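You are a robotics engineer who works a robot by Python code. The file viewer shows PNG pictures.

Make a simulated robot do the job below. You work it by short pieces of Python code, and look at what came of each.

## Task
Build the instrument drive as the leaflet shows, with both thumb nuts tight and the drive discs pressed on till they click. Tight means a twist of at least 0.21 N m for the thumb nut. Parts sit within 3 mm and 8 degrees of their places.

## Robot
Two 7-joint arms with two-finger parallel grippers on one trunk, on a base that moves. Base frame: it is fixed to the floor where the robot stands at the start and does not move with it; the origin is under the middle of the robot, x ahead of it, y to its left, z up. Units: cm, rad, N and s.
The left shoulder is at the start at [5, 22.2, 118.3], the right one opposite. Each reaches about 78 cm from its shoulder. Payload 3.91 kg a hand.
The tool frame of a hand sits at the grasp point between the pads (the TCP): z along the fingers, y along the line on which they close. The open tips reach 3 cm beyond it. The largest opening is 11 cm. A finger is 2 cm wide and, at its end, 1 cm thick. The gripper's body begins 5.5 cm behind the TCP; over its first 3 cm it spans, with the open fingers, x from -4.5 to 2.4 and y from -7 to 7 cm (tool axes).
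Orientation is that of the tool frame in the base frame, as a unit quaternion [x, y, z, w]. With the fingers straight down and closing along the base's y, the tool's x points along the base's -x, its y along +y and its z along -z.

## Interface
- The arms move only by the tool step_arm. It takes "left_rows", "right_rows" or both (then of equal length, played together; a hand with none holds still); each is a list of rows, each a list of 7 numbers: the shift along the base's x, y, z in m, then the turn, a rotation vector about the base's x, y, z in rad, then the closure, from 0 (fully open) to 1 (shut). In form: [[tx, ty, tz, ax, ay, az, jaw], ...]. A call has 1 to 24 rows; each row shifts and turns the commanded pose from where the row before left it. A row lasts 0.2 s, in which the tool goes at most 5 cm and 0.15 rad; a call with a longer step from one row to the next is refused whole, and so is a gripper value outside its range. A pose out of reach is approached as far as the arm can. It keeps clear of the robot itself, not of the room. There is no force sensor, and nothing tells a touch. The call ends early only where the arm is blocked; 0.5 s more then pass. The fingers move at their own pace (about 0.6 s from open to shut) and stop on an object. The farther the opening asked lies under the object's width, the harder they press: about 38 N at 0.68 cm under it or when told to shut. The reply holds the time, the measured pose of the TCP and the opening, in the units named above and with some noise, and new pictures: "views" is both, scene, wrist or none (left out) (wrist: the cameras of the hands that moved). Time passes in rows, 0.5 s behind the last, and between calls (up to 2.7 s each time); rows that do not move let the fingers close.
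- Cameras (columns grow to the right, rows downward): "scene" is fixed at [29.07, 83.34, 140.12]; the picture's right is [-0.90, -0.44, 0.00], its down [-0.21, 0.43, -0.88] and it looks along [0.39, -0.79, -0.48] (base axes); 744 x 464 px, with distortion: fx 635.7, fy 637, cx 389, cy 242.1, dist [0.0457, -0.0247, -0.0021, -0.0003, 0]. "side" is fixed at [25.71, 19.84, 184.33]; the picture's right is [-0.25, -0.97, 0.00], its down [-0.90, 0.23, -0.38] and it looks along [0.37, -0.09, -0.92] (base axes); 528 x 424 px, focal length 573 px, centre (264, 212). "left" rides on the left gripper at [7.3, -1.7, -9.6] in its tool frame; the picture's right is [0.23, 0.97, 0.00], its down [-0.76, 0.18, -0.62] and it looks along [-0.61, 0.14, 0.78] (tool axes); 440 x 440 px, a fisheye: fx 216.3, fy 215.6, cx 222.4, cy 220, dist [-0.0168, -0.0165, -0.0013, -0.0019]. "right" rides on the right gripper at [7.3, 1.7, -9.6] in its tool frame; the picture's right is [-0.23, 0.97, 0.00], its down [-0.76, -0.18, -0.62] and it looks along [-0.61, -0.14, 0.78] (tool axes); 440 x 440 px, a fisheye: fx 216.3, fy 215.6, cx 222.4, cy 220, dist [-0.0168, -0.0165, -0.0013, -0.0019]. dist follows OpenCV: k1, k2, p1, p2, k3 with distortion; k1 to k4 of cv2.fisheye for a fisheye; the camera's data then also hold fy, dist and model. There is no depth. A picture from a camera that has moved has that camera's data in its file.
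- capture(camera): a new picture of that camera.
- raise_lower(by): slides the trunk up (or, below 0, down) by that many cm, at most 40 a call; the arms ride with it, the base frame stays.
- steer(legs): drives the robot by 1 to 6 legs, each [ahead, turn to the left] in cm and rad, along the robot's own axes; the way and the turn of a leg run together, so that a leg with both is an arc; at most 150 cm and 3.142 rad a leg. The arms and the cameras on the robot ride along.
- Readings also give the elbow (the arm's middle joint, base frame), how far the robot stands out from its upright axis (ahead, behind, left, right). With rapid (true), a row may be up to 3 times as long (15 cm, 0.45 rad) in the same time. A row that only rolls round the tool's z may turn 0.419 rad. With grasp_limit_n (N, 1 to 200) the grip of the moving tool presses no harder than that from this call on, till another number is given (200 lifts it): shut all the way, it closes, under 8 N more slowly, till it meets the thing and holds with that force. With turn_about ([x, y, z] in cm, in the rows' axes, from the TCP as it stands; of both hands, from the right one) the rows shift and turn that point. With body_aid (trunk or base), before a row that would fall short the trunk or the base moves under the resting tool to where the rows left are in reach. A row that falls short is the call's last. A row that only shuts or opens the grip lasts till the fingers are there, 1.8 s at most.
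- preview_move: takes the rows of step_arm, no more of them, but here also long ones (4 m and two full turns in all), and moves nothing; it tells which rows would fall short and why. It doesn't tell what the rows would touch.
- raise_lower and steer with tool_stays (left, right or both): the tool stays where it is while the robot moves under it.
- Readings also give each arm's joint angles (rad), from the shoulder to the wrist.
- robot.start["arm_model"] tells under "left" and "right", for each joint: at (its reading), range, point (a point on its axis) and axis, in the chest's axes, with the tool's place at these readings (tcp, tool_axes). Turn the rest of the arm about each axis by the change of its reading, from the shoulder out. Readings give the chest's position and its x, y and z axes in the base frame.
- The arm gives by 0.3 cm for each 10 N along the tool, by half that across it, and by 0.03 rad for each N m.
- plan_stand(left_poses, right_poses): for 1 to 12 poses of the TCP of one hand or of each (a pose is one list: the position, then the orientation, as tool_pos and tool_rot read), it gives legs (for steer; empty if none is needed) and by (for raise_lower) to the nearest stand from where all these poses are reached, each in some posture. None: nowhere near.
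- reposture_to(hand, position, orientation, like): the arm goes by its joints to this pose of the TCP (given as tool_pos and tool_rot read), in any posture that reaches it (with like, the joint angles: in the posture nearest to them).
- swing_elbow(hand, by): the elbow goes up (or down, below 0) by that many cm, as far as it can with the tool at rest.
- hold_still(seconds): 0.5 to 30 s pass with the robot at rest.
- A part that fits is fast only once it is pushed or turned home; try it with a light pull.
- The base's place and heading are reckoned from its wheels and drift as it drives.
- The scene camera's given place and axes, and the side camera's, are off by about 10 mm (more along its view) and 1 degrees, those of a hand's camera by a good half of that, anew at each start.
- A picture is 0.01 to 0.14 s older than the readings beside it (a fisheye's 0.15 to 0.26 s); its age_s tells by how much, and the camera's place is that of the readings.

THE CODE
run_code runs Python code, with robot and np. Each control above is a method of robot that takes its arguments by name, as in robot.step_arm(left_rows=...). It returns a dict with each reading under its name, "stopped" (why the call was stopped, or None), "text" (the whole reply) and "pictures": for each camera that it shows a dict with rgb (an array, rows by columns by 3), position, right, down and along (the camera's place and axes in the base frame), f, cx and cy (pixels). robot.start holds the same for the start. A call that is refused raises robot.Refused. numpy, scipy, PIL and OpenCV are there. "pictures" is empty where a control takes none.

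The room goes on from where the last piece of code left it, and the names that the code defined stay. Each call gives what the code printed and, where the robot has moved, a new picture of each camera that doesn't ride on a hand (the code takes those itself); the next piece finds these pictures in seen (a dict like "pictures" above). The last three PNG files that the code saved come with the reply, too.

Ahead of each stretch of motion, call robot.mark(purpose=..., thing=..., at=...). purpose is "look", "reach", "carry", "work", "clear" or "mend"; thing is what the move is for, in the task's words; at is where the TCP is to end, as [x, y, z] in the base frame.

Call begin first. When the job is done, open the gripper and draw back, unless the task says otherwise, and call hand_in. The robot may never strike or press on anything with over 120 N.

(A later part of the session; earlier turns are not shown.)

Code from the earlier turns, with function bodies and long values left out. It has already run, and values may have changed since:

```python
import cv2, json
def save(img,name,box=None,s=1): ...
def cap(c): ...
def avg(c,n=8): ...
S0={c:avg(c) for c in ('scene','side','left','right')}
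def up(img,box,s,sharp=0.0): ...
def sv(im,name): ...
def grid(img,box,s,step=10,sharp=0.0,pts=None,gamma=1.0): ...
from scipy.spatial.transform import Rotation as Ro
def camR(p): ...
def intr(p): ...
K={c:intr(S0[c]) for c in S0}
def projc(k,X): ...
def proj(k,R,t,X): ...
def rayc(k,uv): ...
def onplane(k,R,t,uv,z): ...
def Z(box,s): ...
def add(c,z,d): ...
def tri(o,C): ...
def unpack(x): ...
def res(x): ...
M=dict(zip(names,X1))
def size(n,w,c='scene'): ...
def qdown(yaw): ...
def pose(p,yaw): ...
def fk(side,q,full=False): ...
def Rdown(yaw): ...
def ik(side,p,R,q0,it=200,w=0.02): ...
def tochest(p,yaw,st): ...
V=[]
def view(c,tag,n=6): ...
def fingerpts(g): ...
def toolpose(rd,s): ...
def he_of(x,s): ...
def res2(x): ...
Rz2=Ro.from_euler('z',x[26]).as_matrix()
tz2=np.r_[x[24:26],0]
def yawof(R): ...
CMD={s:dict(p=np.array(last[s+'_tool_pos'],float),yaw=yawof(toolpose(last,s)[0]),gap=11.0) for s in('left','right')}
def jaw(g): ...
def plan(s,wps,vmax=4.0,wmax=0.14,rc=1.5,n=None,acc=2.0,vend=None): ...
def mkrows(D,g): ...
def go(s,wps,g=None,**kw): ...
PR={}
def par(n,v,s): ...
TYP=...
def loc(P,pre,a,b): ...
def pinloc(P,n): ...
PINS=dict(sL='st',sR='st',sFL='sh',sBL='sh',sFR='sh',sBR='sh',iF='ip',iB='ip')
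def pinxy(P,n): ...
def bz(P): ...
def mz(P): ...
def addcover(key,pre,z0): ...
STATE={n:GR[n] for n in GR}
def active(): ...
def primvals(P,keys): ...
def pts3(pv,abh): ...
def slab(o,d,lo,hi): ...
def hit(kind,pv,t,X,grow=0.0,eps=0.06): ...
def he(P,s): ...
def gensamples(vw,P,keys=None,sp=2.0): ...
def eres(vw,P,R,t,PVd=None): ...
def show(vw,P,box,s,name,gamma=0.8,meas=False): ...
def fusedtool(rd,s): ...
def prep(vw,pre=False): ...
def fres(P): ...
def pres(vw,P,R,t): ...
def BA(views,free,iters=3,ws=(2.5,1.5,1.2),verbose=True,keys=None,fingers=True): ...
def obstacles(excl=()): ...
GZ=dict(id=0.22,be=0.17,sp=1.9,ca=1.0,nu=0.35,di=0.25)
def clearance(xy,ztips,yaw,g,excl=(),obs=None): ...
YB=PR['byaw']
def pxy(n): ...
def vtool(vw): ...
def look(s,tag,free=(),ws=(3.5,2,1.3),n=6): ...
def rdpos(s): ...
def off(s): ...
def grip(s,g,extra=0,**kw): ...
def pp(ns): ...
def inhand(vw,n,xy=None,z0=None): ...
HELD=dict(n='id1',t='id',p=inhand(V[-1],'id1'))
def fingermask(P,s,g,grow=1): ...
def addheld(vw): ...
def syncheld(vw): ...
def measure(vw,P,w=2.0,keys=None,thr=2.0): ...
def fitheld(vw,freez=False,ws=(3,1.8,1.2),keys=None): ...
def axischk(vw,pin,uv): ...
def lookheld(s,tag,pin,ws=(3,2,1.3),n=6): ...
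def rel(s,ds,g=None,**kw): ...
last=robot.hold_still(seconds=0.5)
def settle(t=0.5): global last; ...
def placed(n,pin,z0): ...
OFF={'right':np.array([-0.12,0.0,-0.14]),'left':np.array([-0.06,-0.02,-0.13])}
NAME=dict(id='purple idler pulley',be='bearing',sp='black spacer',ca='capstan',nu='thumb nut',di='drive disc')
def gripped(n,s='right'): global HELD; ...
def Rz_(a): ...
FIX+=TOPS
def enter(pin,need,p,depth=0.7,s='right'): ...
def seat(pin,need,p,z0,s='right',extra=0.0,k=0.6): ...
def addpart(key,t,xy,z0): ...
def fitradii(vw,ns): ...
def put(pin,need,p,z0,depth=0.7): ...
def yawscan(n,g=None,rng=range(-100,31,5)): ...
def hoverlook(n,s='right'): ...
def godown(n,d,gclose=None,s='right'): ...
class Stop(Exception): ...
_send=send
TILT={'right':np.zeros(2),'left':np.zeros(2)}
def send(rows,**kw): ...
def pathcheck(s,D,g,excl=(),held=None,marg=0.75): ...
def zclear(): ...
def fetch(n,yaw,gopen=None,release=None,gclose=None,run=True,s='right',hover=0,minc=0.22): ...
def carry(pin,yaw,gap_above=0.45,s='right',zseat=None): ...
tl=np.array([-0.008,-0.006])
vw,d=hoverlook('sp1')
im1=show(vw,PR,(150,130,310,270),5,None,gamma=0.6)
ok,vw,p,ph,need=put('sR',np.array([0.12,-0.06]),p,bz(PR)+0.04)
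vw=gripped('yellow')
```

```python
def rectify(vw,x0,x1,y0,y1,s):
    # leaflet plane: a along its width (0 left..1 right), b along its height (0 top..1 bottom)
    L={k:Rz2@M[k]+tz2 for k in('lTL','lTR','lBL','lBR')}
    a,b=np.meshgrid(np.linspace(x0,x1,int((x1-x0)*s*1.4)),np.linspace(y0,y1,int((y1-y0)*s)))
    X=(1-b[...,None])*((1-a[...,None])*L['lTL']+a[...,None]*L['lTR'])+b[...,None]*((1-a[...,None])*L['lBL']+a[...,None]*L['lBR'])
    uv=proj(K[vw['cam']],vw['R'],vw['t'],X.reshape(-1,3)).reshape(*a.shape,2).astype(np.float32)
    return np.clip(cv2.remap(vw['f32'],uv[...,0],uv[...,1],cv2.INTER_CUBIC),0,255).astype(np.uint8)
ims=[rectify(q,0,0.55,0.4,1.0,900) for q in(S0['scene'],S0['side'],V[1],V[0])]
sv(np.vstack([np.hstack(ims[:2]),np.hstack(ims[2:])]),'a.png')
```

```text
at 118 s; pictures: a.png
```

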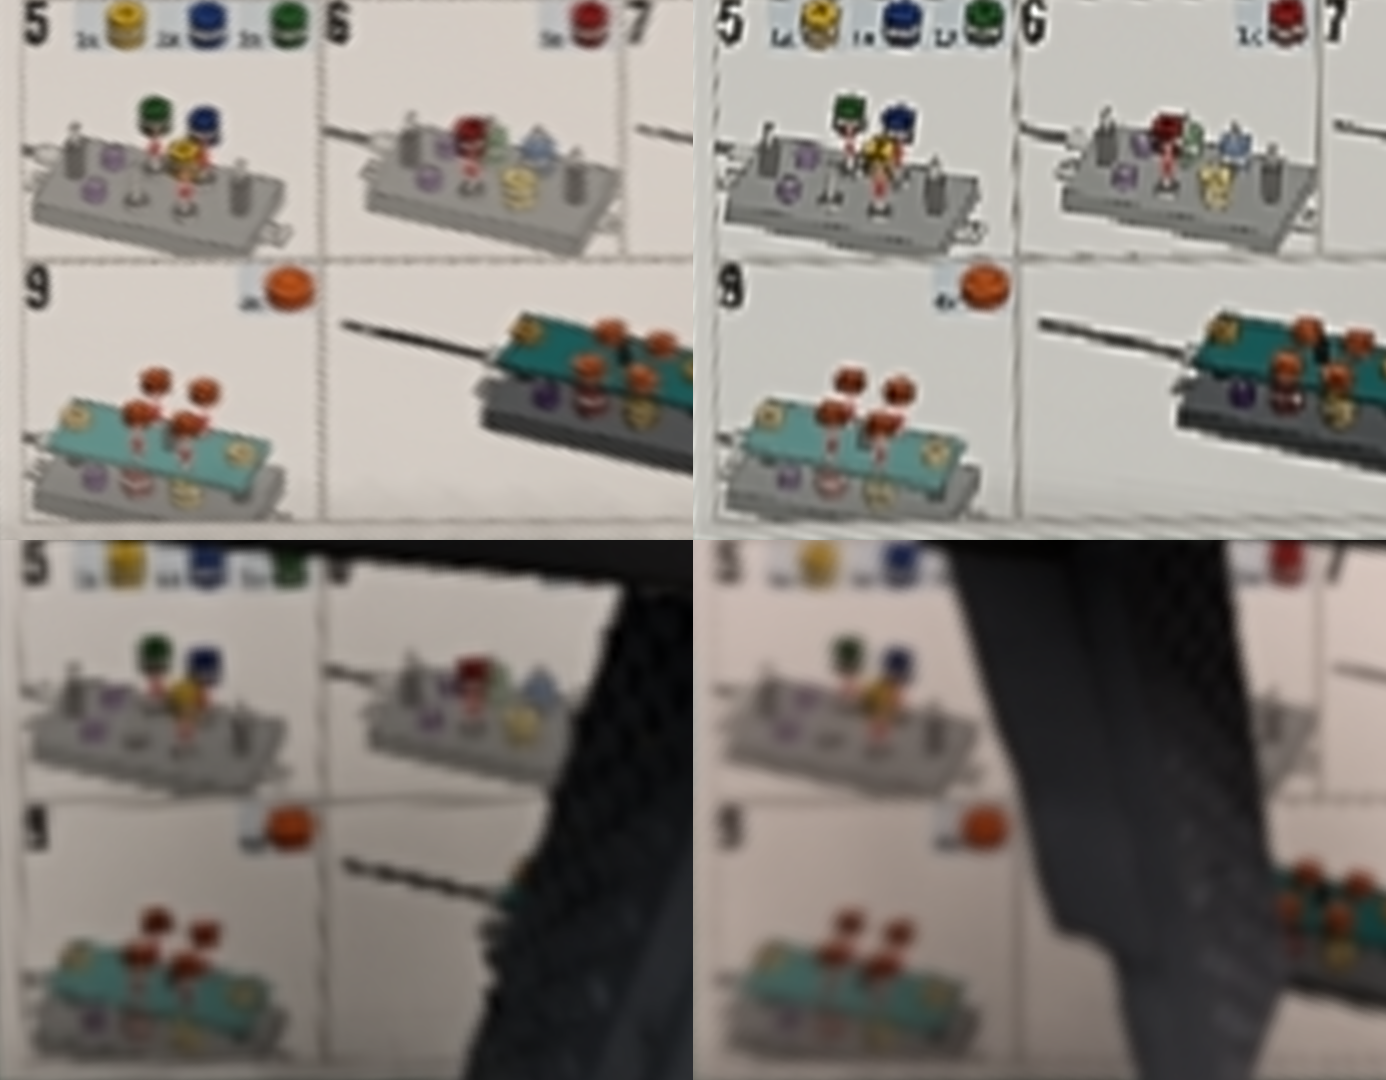

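```python
def zbe(P): return bz(P)+P['h_be']+0.03
OFF['right']=np.array([-0.14,-0.05,0.06])
vw,p,ph,need=carry('sFR',YB,zseat=zbe(PR))
show(vw,PR,(100,120,340,260),5,'a.png',gamma=0.7);
```

```text
rows 10 (3.46, 'sR(held)', array([56.05, 13.13, 96.98, -0.16,  2.95]))
t=120.9 right cmd [56.34 13.34 96.57] yaw -9.1 | read-cmd [-0.16  0.12  0.11] yaw -8.7 tilt [-0.002  0.004] gap 2.86 q [1.52, 0.276, -1.59, 1.737, -1.623, 1.543, -1.805] chest [18.43, 24.11, 118.03]
right hov yellow 942 mad px 0.32 dR [ 0.002 -0.002  0.001] dt [ 0.08 -0.06  0.08]
  vision TCP [56.249 13.406 96.768] minus cmd [-0.09   0.066  0.2  ] tilt [-0.002  0.004]
  held n 49 mad 0.35 in hand [-0.227 -0.056  3.601] at [56.456 13.331 93.166]
  need [-0.055 -0.125] underside above base 5.870 above pin top 0.590
at 121 s; pictures: scene, side, a.png
```

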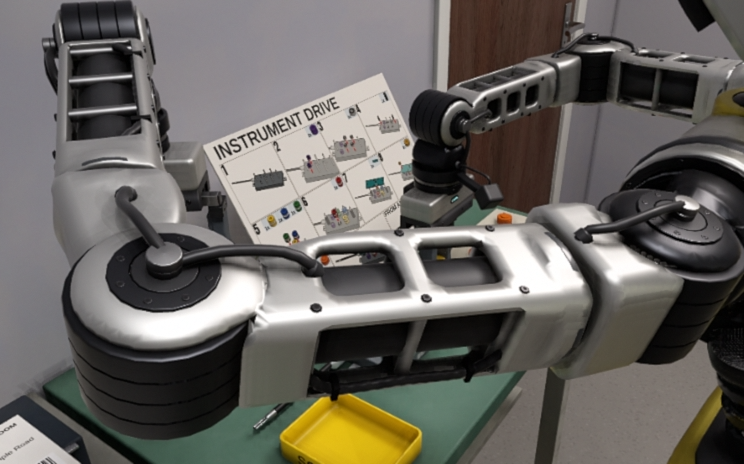

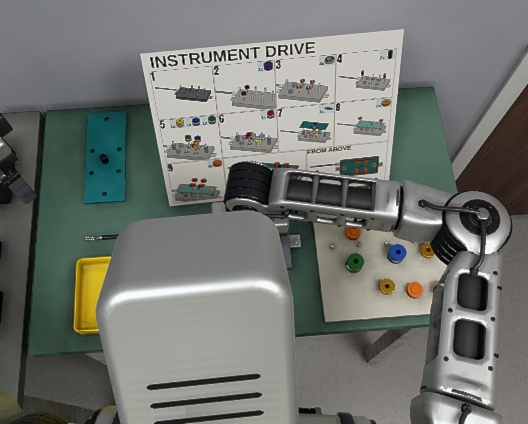

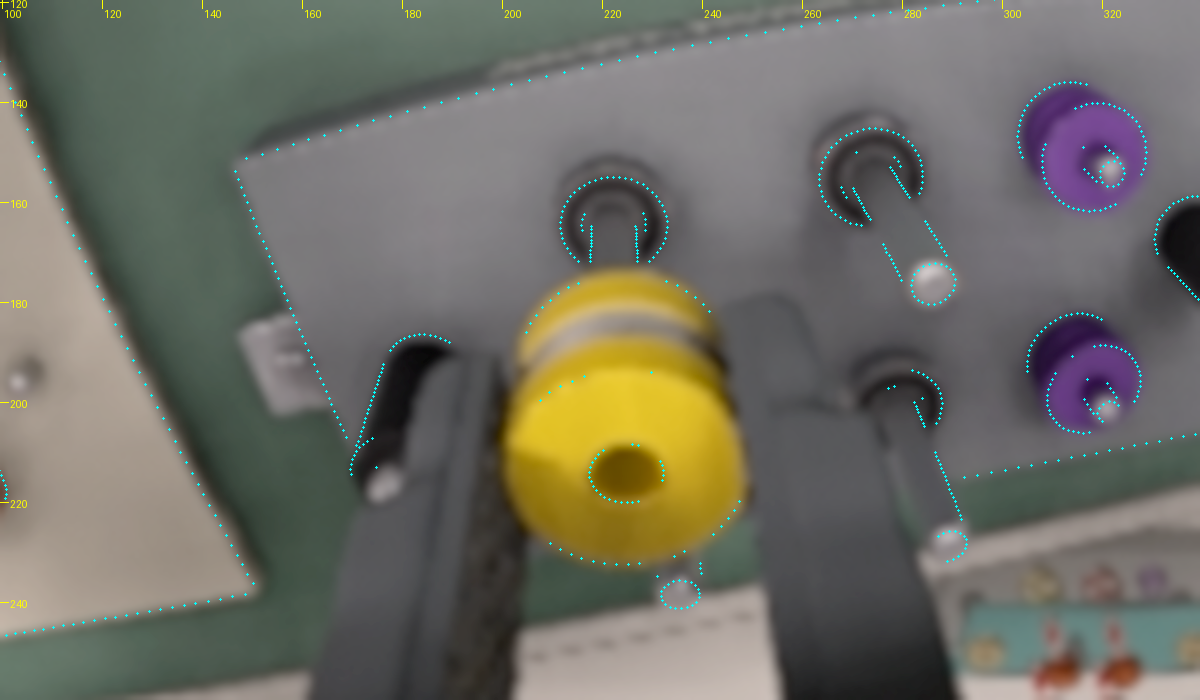

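```python
HELD['p']=ph
ok,vw,p,ph,need=put('sFR',need+np.array([0,-0.005]),p,zbe(PR)+0.02);print(ok)
```

```text
t=122.6 right cmd [56.28 13.21 95.28] yaw -9.1 | read-cmd [-0.02  0.1   0.04] yaw -8.7 tilt [-0.002  0.004] gap 2.86 q [1.496, 0.281, -1.609, 1.735, -1.648, 1.522, -1.81] chest [18.42, 24.11, 118.03]
right in yellow 958 mad px 0.34 dR [0.001 0.001 0.001] dt [-0.02 -0.1   0.07]
  vision TCP [56.244 13.209 95.39 ] minus cmd [-0.039 -0.001  0.113] tilt [-0.003  0.005]
  held n 52 mad 0.34 in hand [-0.217 -0.048  3.601] at [56.442 13.146 91.789]
  need [-0.041  0.061] underside above base 4.492 above pin top -0.788
  went down 1.377 of 1.290
t=124.7 right cmd [56.26 13.25 91.65] yaw -9.1 | read-cmd [-0.09 -0.09  0.04] yaw -8.7 tilt [-0.002  0.004] gap 2.86 q [1.436, 0.276, -1.66, 1.716, -1.716, 1.464, -1.812] chest [18.43, 24.11, 118.03]
right seat yellow 943 mad px 0.41 dR [0.    0.    0.002] dt [-0.02  0.05  0.1 ]
  vision TCP [56.154 13.212 91.776] minus cmd [-0.104 -0.035  0.129] tilt [-0.002  0.004]
  held n 33 mad 0.24 in hand [-0.217 -0.057  3.601] at [56.353 13.139 88.175]
  need [0.048 0.068] underside above base 0.878 above pin top -4.402
  went down 3.614 of 3.631
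True
at 125 s; pictures: scene, side, a.png
```

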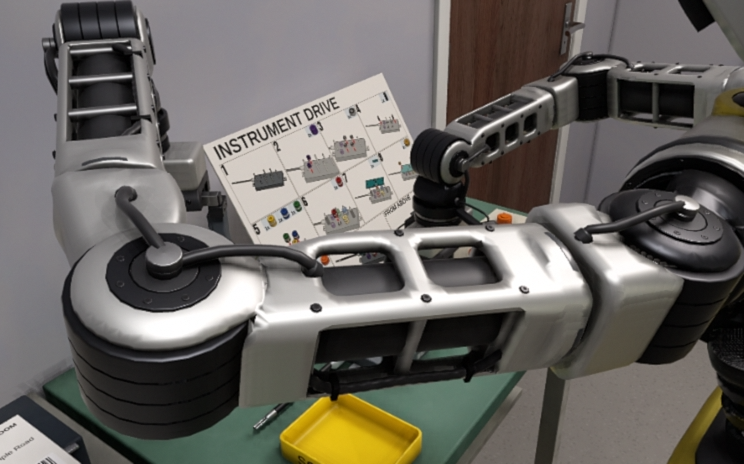

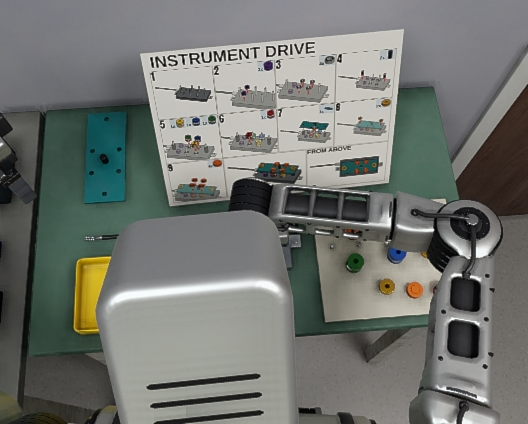

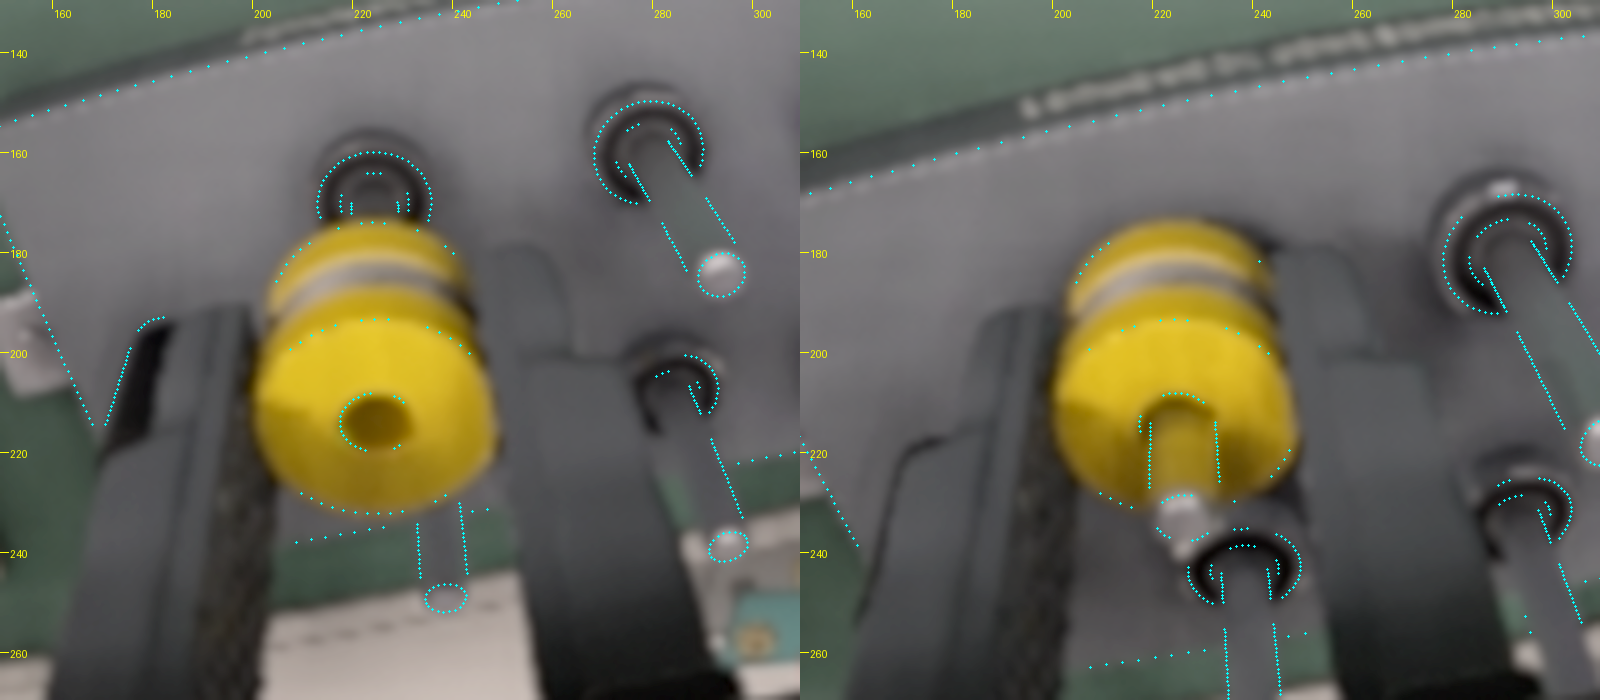

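```python
placed('yellow','sFR',zbe);OFF['right']=np.array([-0.04,-0.06,0.12])
fetch('blue',np.radians(-10),release=3.7,gopen=4.0)
vw=gripped('blue');OFF['right']=np.array([-0.13,-0.02,0.12])
assert abs(last['right_finger_gap']-2.86)<0.15
vw,p,ph,need=carry('sBR',YB,zseat=zbe(PR))
show(vw,PR,(100,100,340,260),5,'a.png',gamma=0.7);
```

```text
rows 13 exit (0.34, 'Pyellow', array([56.15, 13.21, 91.78, -0.16,  3.7 ])) entry (0.33, 'blue', array([ 50.58, -11.87,  91.94,  -0.17,   4.  ]))
t=125.8 right cmd [56.26 13.25 91.65] yaw -9.1 | read-cmd [-0.09 -0.09  0.04] yaw -8.7 tilt [-0.002  0.004] gap 3.76 q [1.436, 0.276, -1.66, 1.716, -1.716, 1.464, -1.813] chest [18.43, 24.11, 118.03]
t=129.5 right cmd [ 50.58 -12.    89.34] yaw -10.0 | read-cmd [-0.34  0.06 -0.04] yaw -9.6 tilt [ 0.002 -0.   ] gap 2.81 q [1.4, 1.037, -1.691, 1.922, -1.751, 1.351, -2.339] chest [18.43, 24.11, 117.98]
right grip blue 724 mad px 0.37 dR [0.    0.003 0.001] dt [0.08 0.04 0.02]
  vision TCP minus cmd [-0.268  0.104 -0.028] tilt [-0.001  0.   ] map in hand [-0.256 -0.123  3.401]
  held n 67 mad 0.23 in hand [-0.232 -0.038  3.401] at [ 50.529 -11.971  85.912]
rows 12 (1.21, 'peg3(held)', array([ 50.45, -12.02,  90.49,  -0.17,   2.95]))
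t=132.9 right cmd [61.43 12.48 96.31] yaw -9.1 | read-cmd [-0.11  0.2   0.27] yaw -8.8 tilt [ 0.002 -0.004] gap 2.79 q [1.524, 0.208, -1.593, 1.503, -1.618, 1.538, -1.969] chest [18.42, 24.12, 118.03]
right hov blue 1048 mad px 0.37 dR [0.001 0.001 0.001] dt [ 0.04  0.08 -0.05]
  vision TCP [61.289 12.592 96.55 ] minus cmd [-0.14   0.108  0.242] tilt [ 0.001 -0.003]
  held n 66 mad 0.28 in hand [-0.219 -0.028  3.401] at [61.506 12.52  93.149]
  need [ 0.017 -0.13 ] underside above base 5.853 above pin top 0.573
at 133 s; pictures: scene, side, a.png
```

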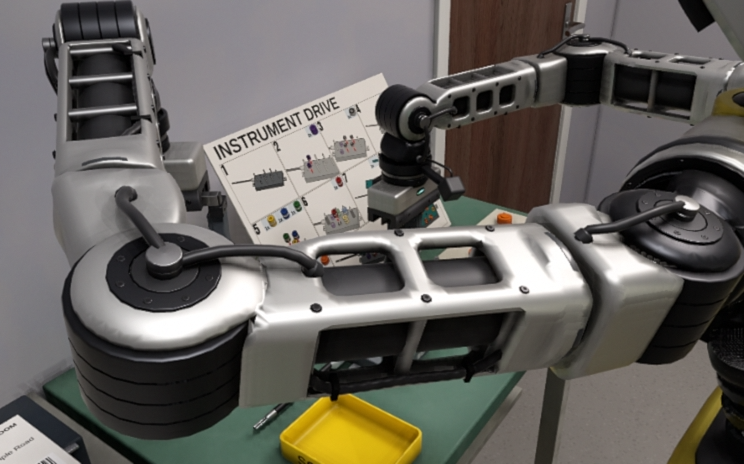

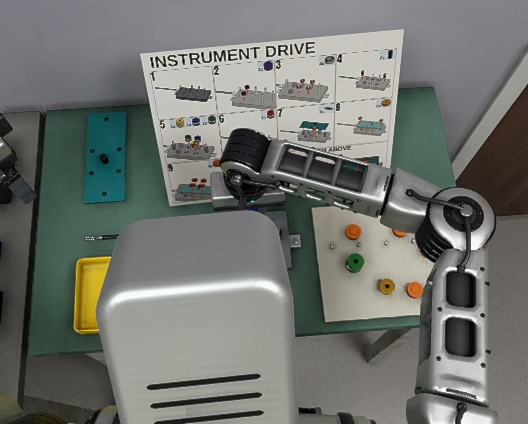

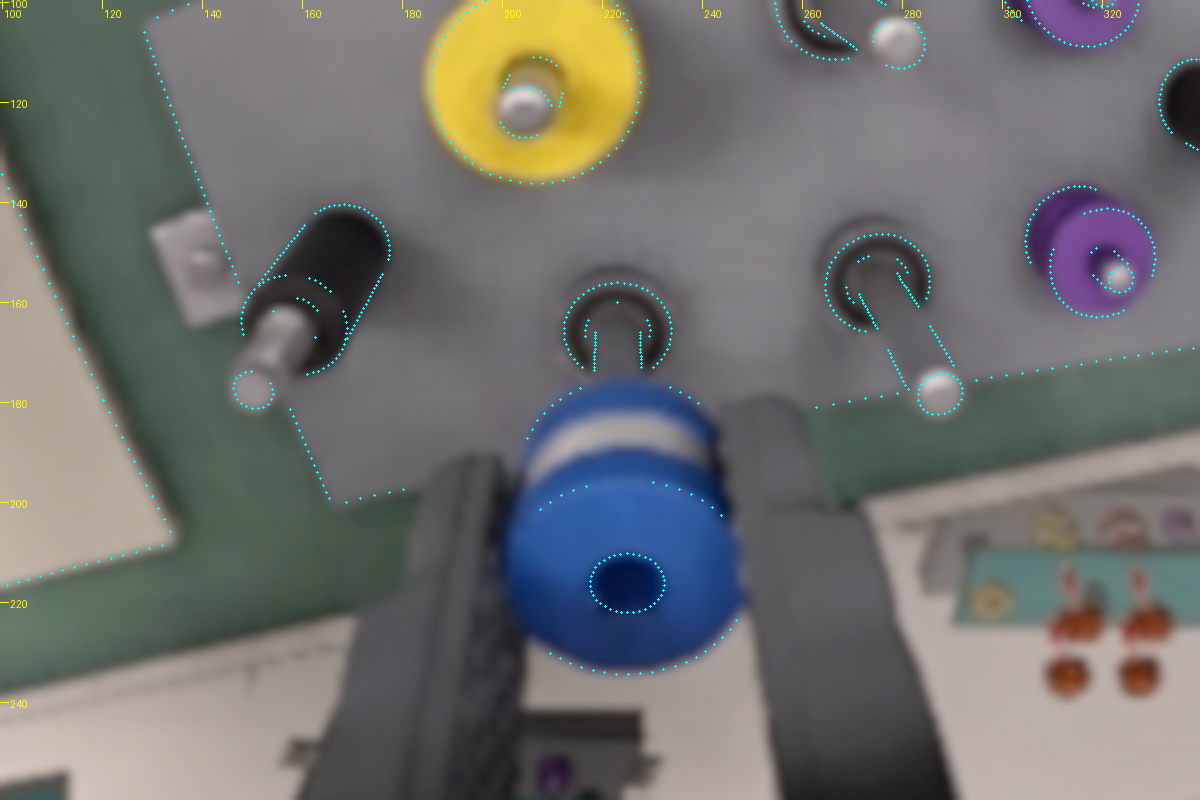

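```python
HELD['p']=ph
ok,vw,p,ph,need=put('sBR',need+np.array([0,0.01]),p,zbe(PR)+0.02);print(ok)
assert ok
placed('blue','sBR',zbe);OFF['right']=np.array([-0.15,0.03,0.08])
fetch('green',np.radians(-10),release=3.7,gopen=4.1)
vw=gripped('green');OFF['right']=np.array([-0.13,0.03,0.15])
assert abs(last['right_finger_gap']-2.86)<0.15
vw,p,ph,need=carry('sBL',YB,zseat=zbe(PR))
show(vw,PR,(100,100,340,260),5,'b.png',gamma=0.7);
```

```text
t=134.8 right cmd [61.45 12.36 95.03] yaw -9.1 | read-cmd [-0.11  0.03  0.25] yaw -8.8 tilt [ 0.002 -0.004] gap 2.79 q [1.503, 0.213, -1.609, 1.499, -1.637, 1.517, -1.974] chest [18.43, 24.11, 118.03]
right in blue 1069 mad px 0.40 dR [0.001 0.001 0.001] dt [-0.04  0.02 -0.04]
  vision TCP [61.298 12.406 95.229] minus cmd [-0.148  0.042  0.195] tilt [ 0.001 -0.003]
  held n 66 mad 0.33 in hand [-0.212 -0.025  3.401] at [61.508 12.339 91.829]
  need [0.015 0.051] underside above base 4.533 above pin top -0.747
  went down 1.320 of 1.273
t=136.6 right cmd [61.45 12.39 91.36] yaw -9.1 | read-cmd [-0.2  -0.04  0.17] yaw -8.8 tilt [ 0.002 -0.004] gap 2.79 q [1.442, 0.202, -1.651, 1.473, -1.691, 1.456, -1.983] chest [18.42, 24.11, 118.03]
right seat blue 1179 mad px 0.47 dR [ 0.001 -0.001  0.002] dt [ 0.03  0.04 -0.01]
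  vision TCP [61.279 12.396 91.517] minus cmd [-0.176  0.002  0.153] tilt [ 0.002 -0.003]
  held n 32 mad 0.40 in hand [-0.189 -0.037  3.401] at [61.468 12.322 88.116]
  need [0.055 0.068] underside above base 0.820 above pin top -4.460
  went down 3.713 of 3.671
True
rows 11 exit (0.33, 'Pblue', array([61.27, 12.39, 94.19, -0.16,  3.7 ])) entry (0.37, 'green', array([50.75, -4.02, 92.01, -0.17,  4.1 ]))
t=137.7 right cmd [61.45 12.39 91.36] yaw -9.1 | read-cmd [-0.2  -0.04  0.17] yaw -8.8 tilt [ 0.002 -0.004] gap 3.69 q [1.442, 0.204, -1.651, 1.473, -1.691, 1.456, -1.983] chest [18.42, 24.11, 118.03]
t=140.9 right cmd [50.79 -4.24 89.38] yaw -10.0 | read-cmd [-0.32 -0.1   0.12] yaw -9.8 tilt [-0.002  0.004] gap 2.78 q [1.372, 0.866, -1.677, 1.993, -1.792, 1.389, -2.096] chest [18.48, 24.01, 118.32]
right grip green 673 mad px 0.27 dR [0.001 0.002 0.001] dt [0.11 0.11 0.05]
  vision TCP minus cmd [-0.2    0.021  0.167] tilt [-0.004  0.005] map in hand [-0.065  0.     3.636]
  held n 72 mad 0.24 in hand [-0.094 -0.054  3.635] at [50.654 -4.268 85.912]
rows 12 (2.23, 'peg4(held)', array([50.66, -4.21, 89.53, -0.17,  2.95]))
t=144.2 right cmd [62.32 17.16 96.51] yaw -9.1 | read-cmd [-0.16  0.16  0.04] yaw -8.7 tilt [-0.002  0.002] gap 2.78 q [1.522, 0.059, -1.595, 1.377, -1.611, 1.534, -1.948] chest [18.48, 24.01, 118.23]
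right hov green 892 mad px 0.36 dR [ 0.     0.003 -0.   ] dt [-0.   -0.03  0.01]
  vision TCP [62.149 17.307 96.584] minus cmd [-0.174  0.148  0.073] tilt [-0.005  0.002]
  held n 64 mad 0.28 in hand [-0.084 -0.05   3.635] at [62.208 17.254 92.948]
  need [ 0.069 -0.133] underside above base 5.652 above pin top 0.372
at 145 s; pictures: scene, side, a.png, b.png
```

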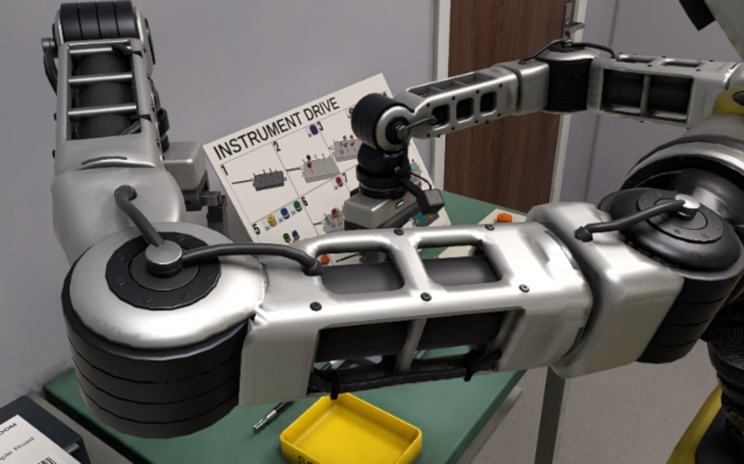

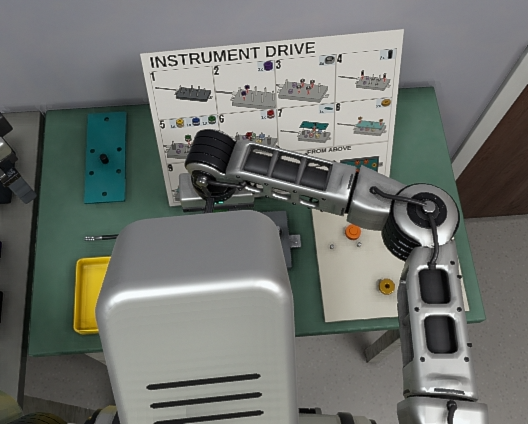

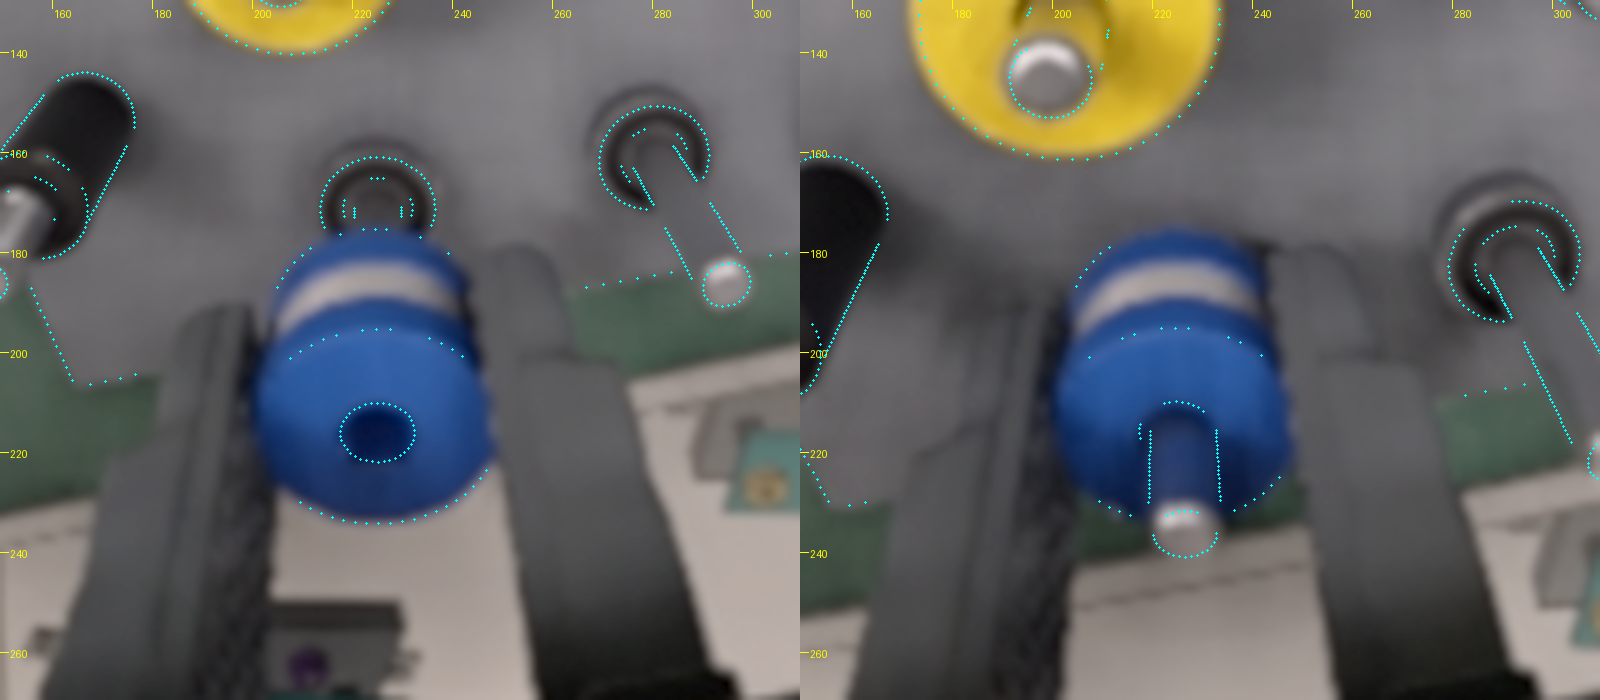

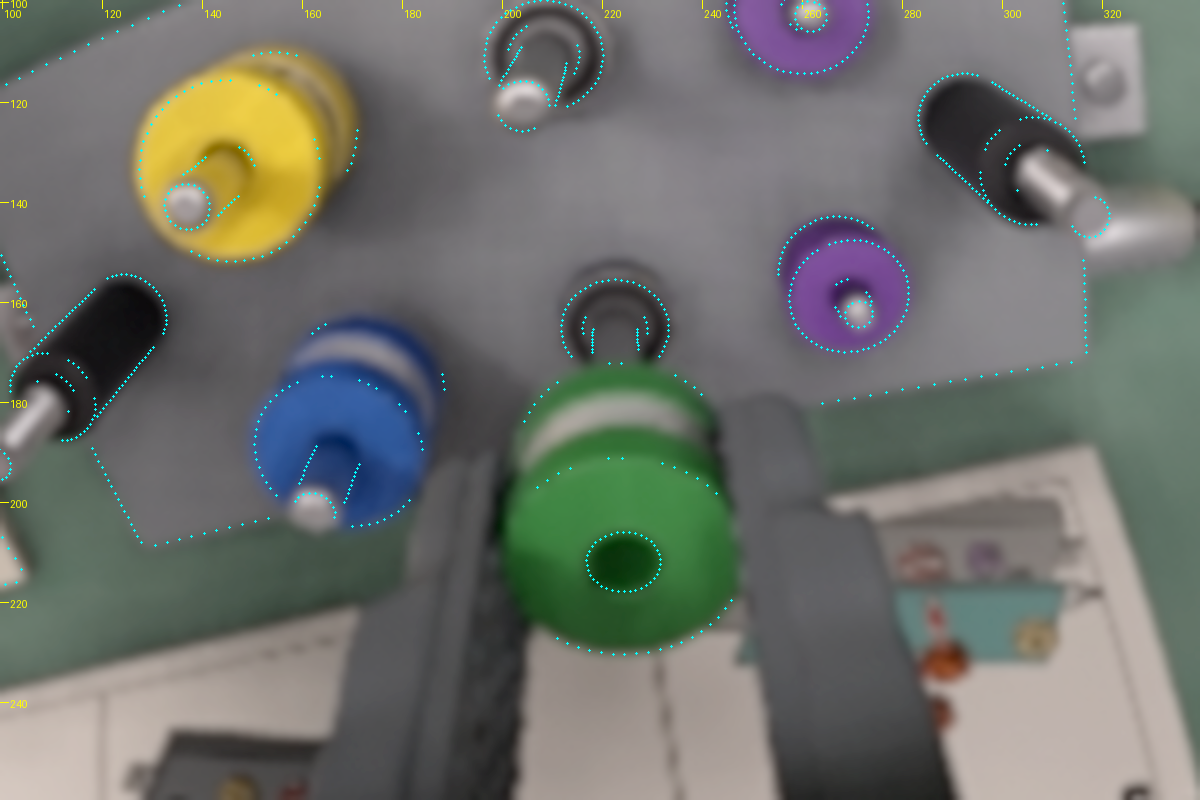

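```python
HELD['p']=ph
ok,vw,p,ph,need=put('sBL',need+np.array([0,0.03]),p,zbe(PR)+0.02);print(ok)
assert ok
placed('green','sBL',zbe);OFF['right']=np.array([-0.1,0.0,0.1])
fetch('red',np.radians(-68),release=3.6,gopen=4.1)
vw=gripped('red');OFF['right']=np.array([-0.12,0.08,0.15])
assert abs(last['right_finger_gap']-2.86)<0.15
vw,p,ph,need=carry('sFL',YB,zseat=zbe(PR))
show(vw,PR,(100,100,340,260),5,'b.png',gamma=0.7);
```

```text
t=146.1 right cmd [62.39 17.06 95.44] yaw -9.1 | read-cmd [-0.22  0.04  0.2 ] yaw -8.7 tilt [-0.002  0.002] gap 2.78 q [1.504, 0.061, -1.607, 1.372, -1.625, 1.517, -1.953] chest [18.49, 24.02, 118.23]
right in green 896 mad px 0.41 dR [-0.     0.003 -0.   ] dt [ 0.04  0.05 -0.12]
  vision TCP [62.199 17.152 95.52 ] minus cmd [-0.193  0.096  0.08 ] tilt [-0.004  0.002]
  held n 67 mad 0.22 in hand [-0.083 -0.052  3.635] at [62.257 17.095 91.884]
  need [0.02  0.025] underside above base 4.588 above pin top -0.692
  went down 1.064 of 1.072
t=148.0 right cmd [62.4  17.07 91.71] yaw -9.1 | read-cmd [-0.17 -0.    0.13] yaw -8.7 tilt [-0.002  0.004] gap 2.78 q [1.445, 0.054, -1.651, 1.346, -1.67, 1.457, -1.965] chest [18.47, 24.04, 118.23]
right seat green 981 mad px 0.49 dR [-0.001  0.001  0.001] dt [-0.01  0.05  0.04]
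  vision TCP [62.225 17.121 91.873] minus cmd [-0.179  0.05   0.159] tilt [-0.002  0.003]
  held n 29 mad 0.34 in hand [-0.06  -0.056  3.635] at [62.267 17.067 88.237]
  need [0.01  0.053] underside above base 0.941 above pin top -4.339
  went down 3.647 of 3.726
True
rows 17 exit (0.32, 'Pgreen', array([62.22, 17.12, 94.03, -0.16,  3.6 ])) entry (0.41, 'red', array([ 42.36, -17.72,  91.94,  -1.18,   4.1 ]))
t=149.1 right cmd [62.4  17.07 91.71] yaw -9.1 | read-cmd [-0.04 -0.12  0.06] yaw -8.7 tilt [-0.    -0.004] gap 3.58 q [1.447, 0.054, -1.655, 1.346, -1.674, 1.459, -1.963] chest [18.48, 24.02, 118.23]
t=153.7 right cmd [ 42.36 -17.9   89.36] yaw -68.0 | read-cmd [-0.14 -0.05  0.05] yaw -68.0 tilt [-0.006  0.002] gap 2.83 q [1.325, 1.375, -1.662, 2.08, -1.777, 1.311, -1.501] chest [18.59, 24.03, 118.22]
right grip red 402 mad px 0.28 dR [-0.002  0.     0.003] dt [ 0.11  0.1  -0.04]
  vision TCP minus cmd [-0.038  0.046  0.009] tilt [-0.006 -0.   ] map in hand [-0.026 -0.053  3.458]
  held n 67 mad 0.34 in hand [ 0.077 -0.026  3.458] at [ 42.248 -17.792  85.912]
rows 16 (1.43, 'd4', array([ 42.24, -17.82,  90.02,  -1.19,   2.95]))
t=157.8 right cmd [57.36 17.87 96.33] yaw -9.1 | read-cmd [-0.19 -0.05  0.23] yaw -8.6 tilt [-0.004  0.   ] gap 2.83 q [1.511, 0.124, -1.597, 1.613, -1.628, 1.541, -1.778] chest [18.59, 24.02, 118.22]
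right hov red 749 mad px 0.34 dR [0.    0.    0.001] dt [0.08 0.04 0.01]
  vision TCP [57.218 17.865 96.591] minus cmd [-0.138 -0.006  0.256] tilt [-0.004  0.   ]
  held n 46 mad 0.34 in hand [ 0.084 -0.046  3.458] at [57.113 17.834 93.133]
  need [0.042 0.104] underside above base 5.837 above pin top 0.557
at 158 s; pictures: scene, side, a.png, b.png
```

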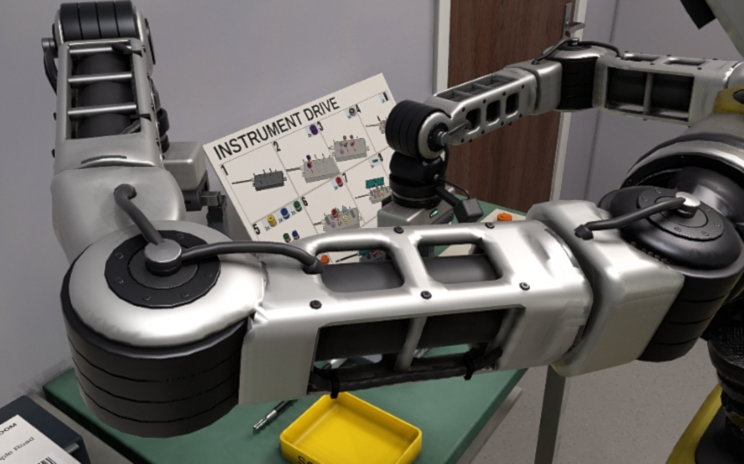

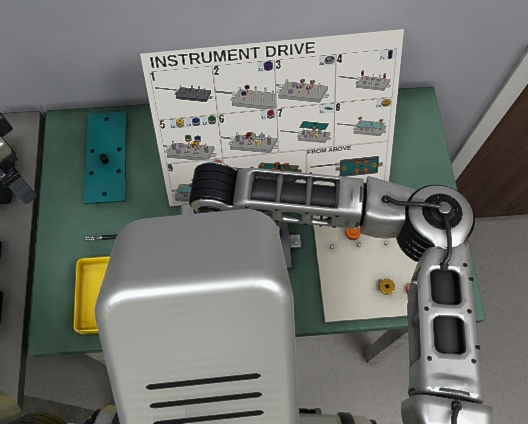

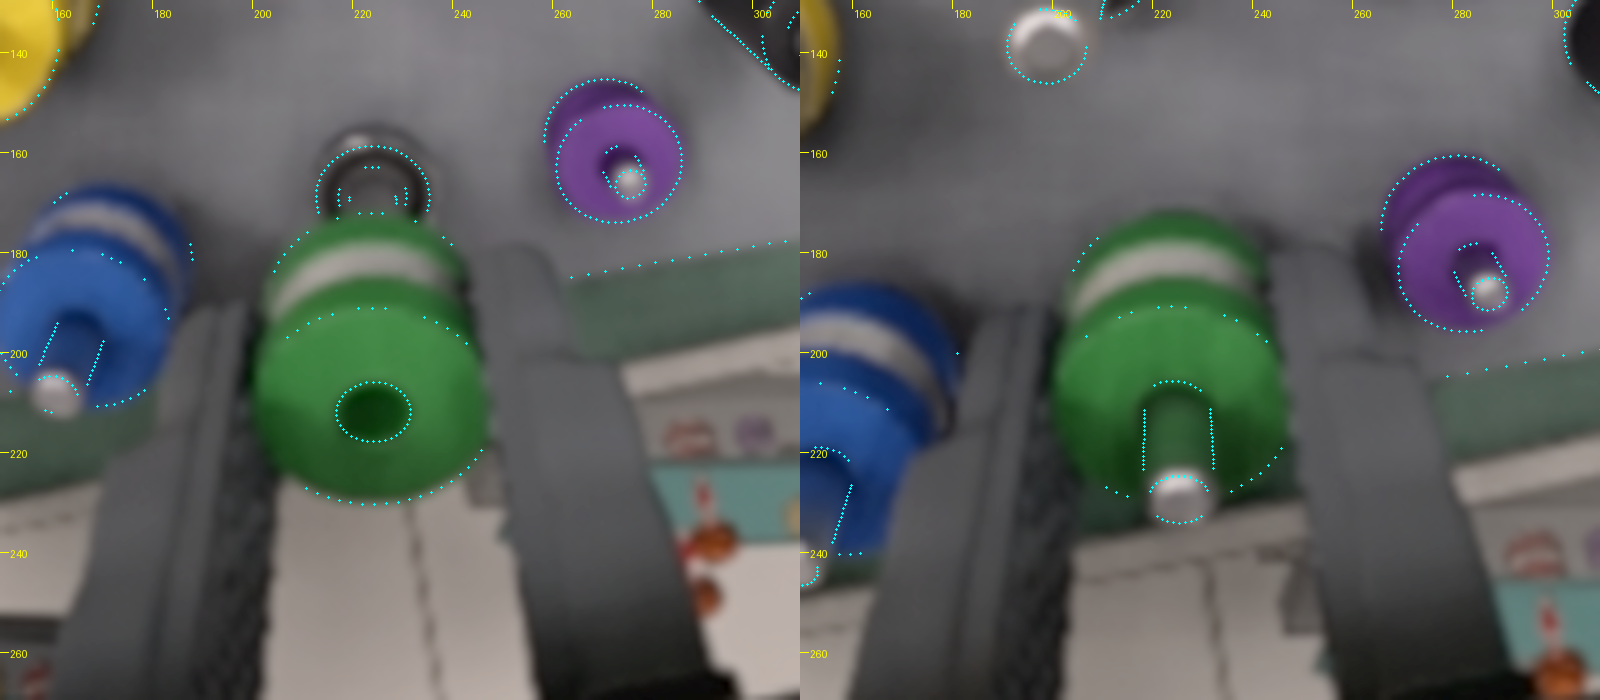

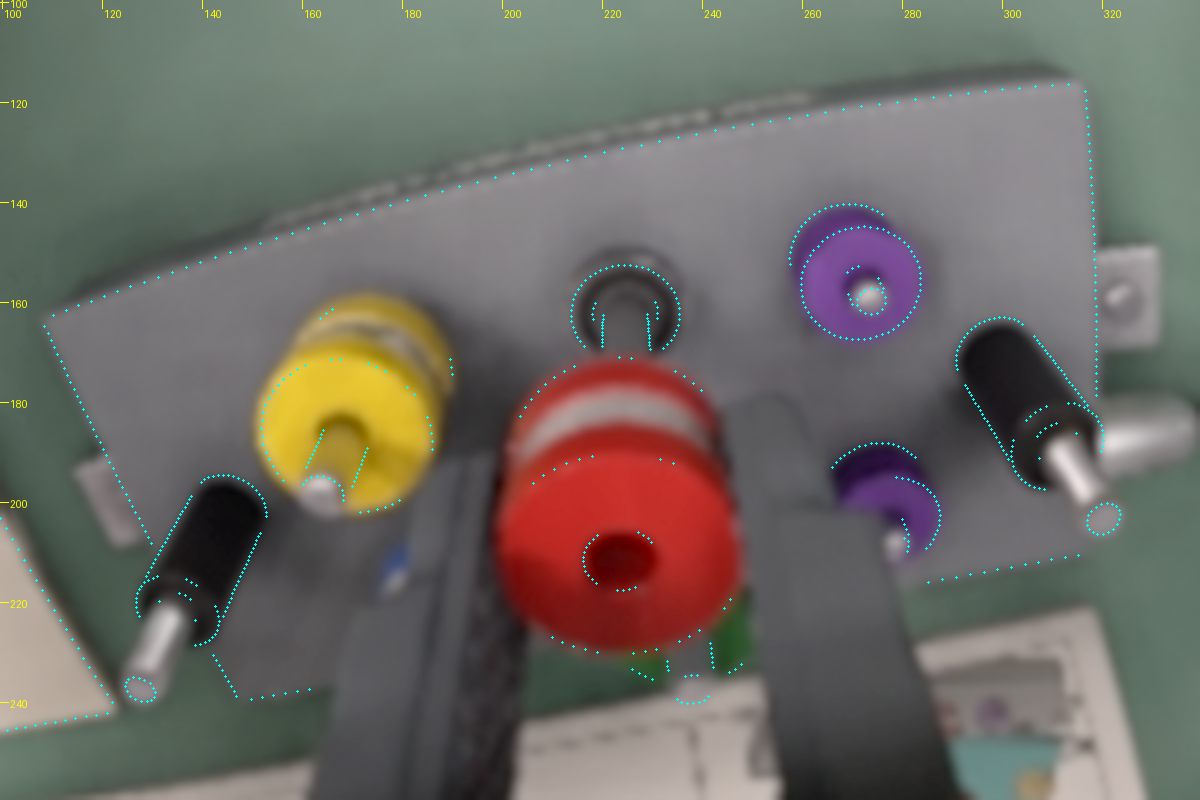

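```python
HELD['p']=ph
ok,vw,p,ph,need=put('sFL',need+np.array([0,-0.005]),p,zbe(PR)+0.02);print(ok)
for n in('nut2','nut1','d1','d2','d3','d4'): yawscan(n,3.55)
```

```text
t=159.7 right cmd [57.4  17.97 95.08] yaw -9.1 | read-cmd [-0.18 -0.06  0.24] yaw -8.6 tilt [-0.004  0.   ] gap 2.83 q [1.492, 0.12, -1.614, 1.607, -1.648, 1.522, -1.777] chest [18.59, 24.03, 118.22]
right in red 726 mad px 0.35 dR [-0.     0.001  0.001] dt [-0.    0.04 -0.01]
  vision TCP [57.209 17.945 95.31 ] minus cmd [-0.189 -0.025  0.232] tilt [-0.005  0.   ]
  held n 46 mad 0.24 in hand [ 0.088 -0.04   3.458] at [57.1   17.919 91.852]
  need [0.056 0.019] underside above base 4.556 above pin top -0.724
  went down 1.281 of 1.257
t=161.8 right cmd [57.43 17.98 91.38] yaw -9.1 | read-cmd [-0.23 -0.13  0.07] yaw -8.6 tilt [-0.004  0.   ] gap 2.83 q [1.431, 0.115, -1.667, 1.58, -1.707, 1.461, -1.791] chest [18.57, 24.05, 118.22]
right seat red 688 mad px 0.47 dR [0.002 0.001 0.002] dt [0.05 0.05 0.16]
  vision TCP [57.254 17.906 91.606] minus cmd [-0.178 -0.075  0.222] tilt [-0.005  0.002]
  held n 27 mad 0.32 in hand [ 0.082 -0.024  3.458] at [57.15  17.901 88.148]
  need [0.005 0.037] underside above base 0.852 above pin top -4.428
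  went down 3.704 of 3.694
True
nut2 -100:2.6 -95:2.5 -90:2.3 -85:2.1 -80:1.9 -75:1.7 -70:1.5 -65:1.3 -60:1.1 -55:0.9 -50:0.8 -45:0.7 -40:0.6 -35:0.7 -30:0.7 -25:0.8 -20:0.8 -15:0.8 -10:0.7 -5:0.7 0:0.6 5:0.7 10:0.7 15:0.9 20:1.0 25:1.2 30:1.4
nut1 -100:0.9 -95:0.7 -90:0.5 -85:0.3 -80:0.0 -75:-0.1 -70:-0.0 -65:0.0 -60:0.1 -55:0.1 -50:0.1 -45:0.0 -40:-0.0 -35:-0.1 -30:0.0 -25:0.3 -20:0.5 -15:0.7 -10:0.9 -5:0.7 0:0.5 5:0.3 10:0.2 15:0.2 20:0.3 25:0.3 30:0.4
d1 -100:0.7 -95:0.8 -90:1.0 -85:1.1 -80:1.3 -75:1.4 -70:1.3 -65:1.3 -60:1.2 -55:1.2 -50:1.0 -45:0.9 -40:0.7 -35:0.6 -30:0.4 -25:0.3 -20:0.2 -15:0.1 -10:-0.0 -5:-0.1 0:-0.1 5:-0.2 10:-0.2 15:-0.2 20:-0.2 25:-0.2 30:-0.2
d2 -100:0.7 -95:0.5 -90:0.2 -85:0.0 -80:-0.2 -75:-0.3 -70:-0.2 -65:-0.2 -60:-0.1 -55:-0.1 -50:-0.2 -45:-0.2 -40:-0.3 -35:-0.2 -30:0.1 -25:0.3 -20:0.5 -15:0.7 -10:0.9 -5:0.8 0:0.6 5:0.5 10:0.5 15:0.6 20:0.7 25:0.7 30:0.7
d3 -100:-0.3 -95:-0.3 -90:-0.3 -85:-0.3 -80:-0.3 -75:-0.3 -70:-0.3 -65:-0.3 -60:-0.3 -55:-0.2 -50:-0.1 -45:0.1 -40:0.3 -35:0.4 -30:0.6 -25:0.8 -20:1.0 -15:1.1 -10:1.3 -5:1.5 0:1.6 5:1.6 10:1.7 15:1.7 20:1.5 25:1.4 30:1.2
d4 -100:2.6 -95:2.5 -90:2.3 -85:2.1 -80:1.9 -75:1.7 -70:1.5 -65:1.3 -60:1.1 -55:0.9 -50:0.8 -45:0.7 -40:0.6 -35:0.7 -30:0.7 -25:0.8 -20:0.8 -15:0.8 -10:0.7 -5:0.7 0:0.6 5:0.7 10:0.7 15:0.9 20:1.0 25:1.2 30:1.4
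at 162 s; pictures: scene, side, a.png
```

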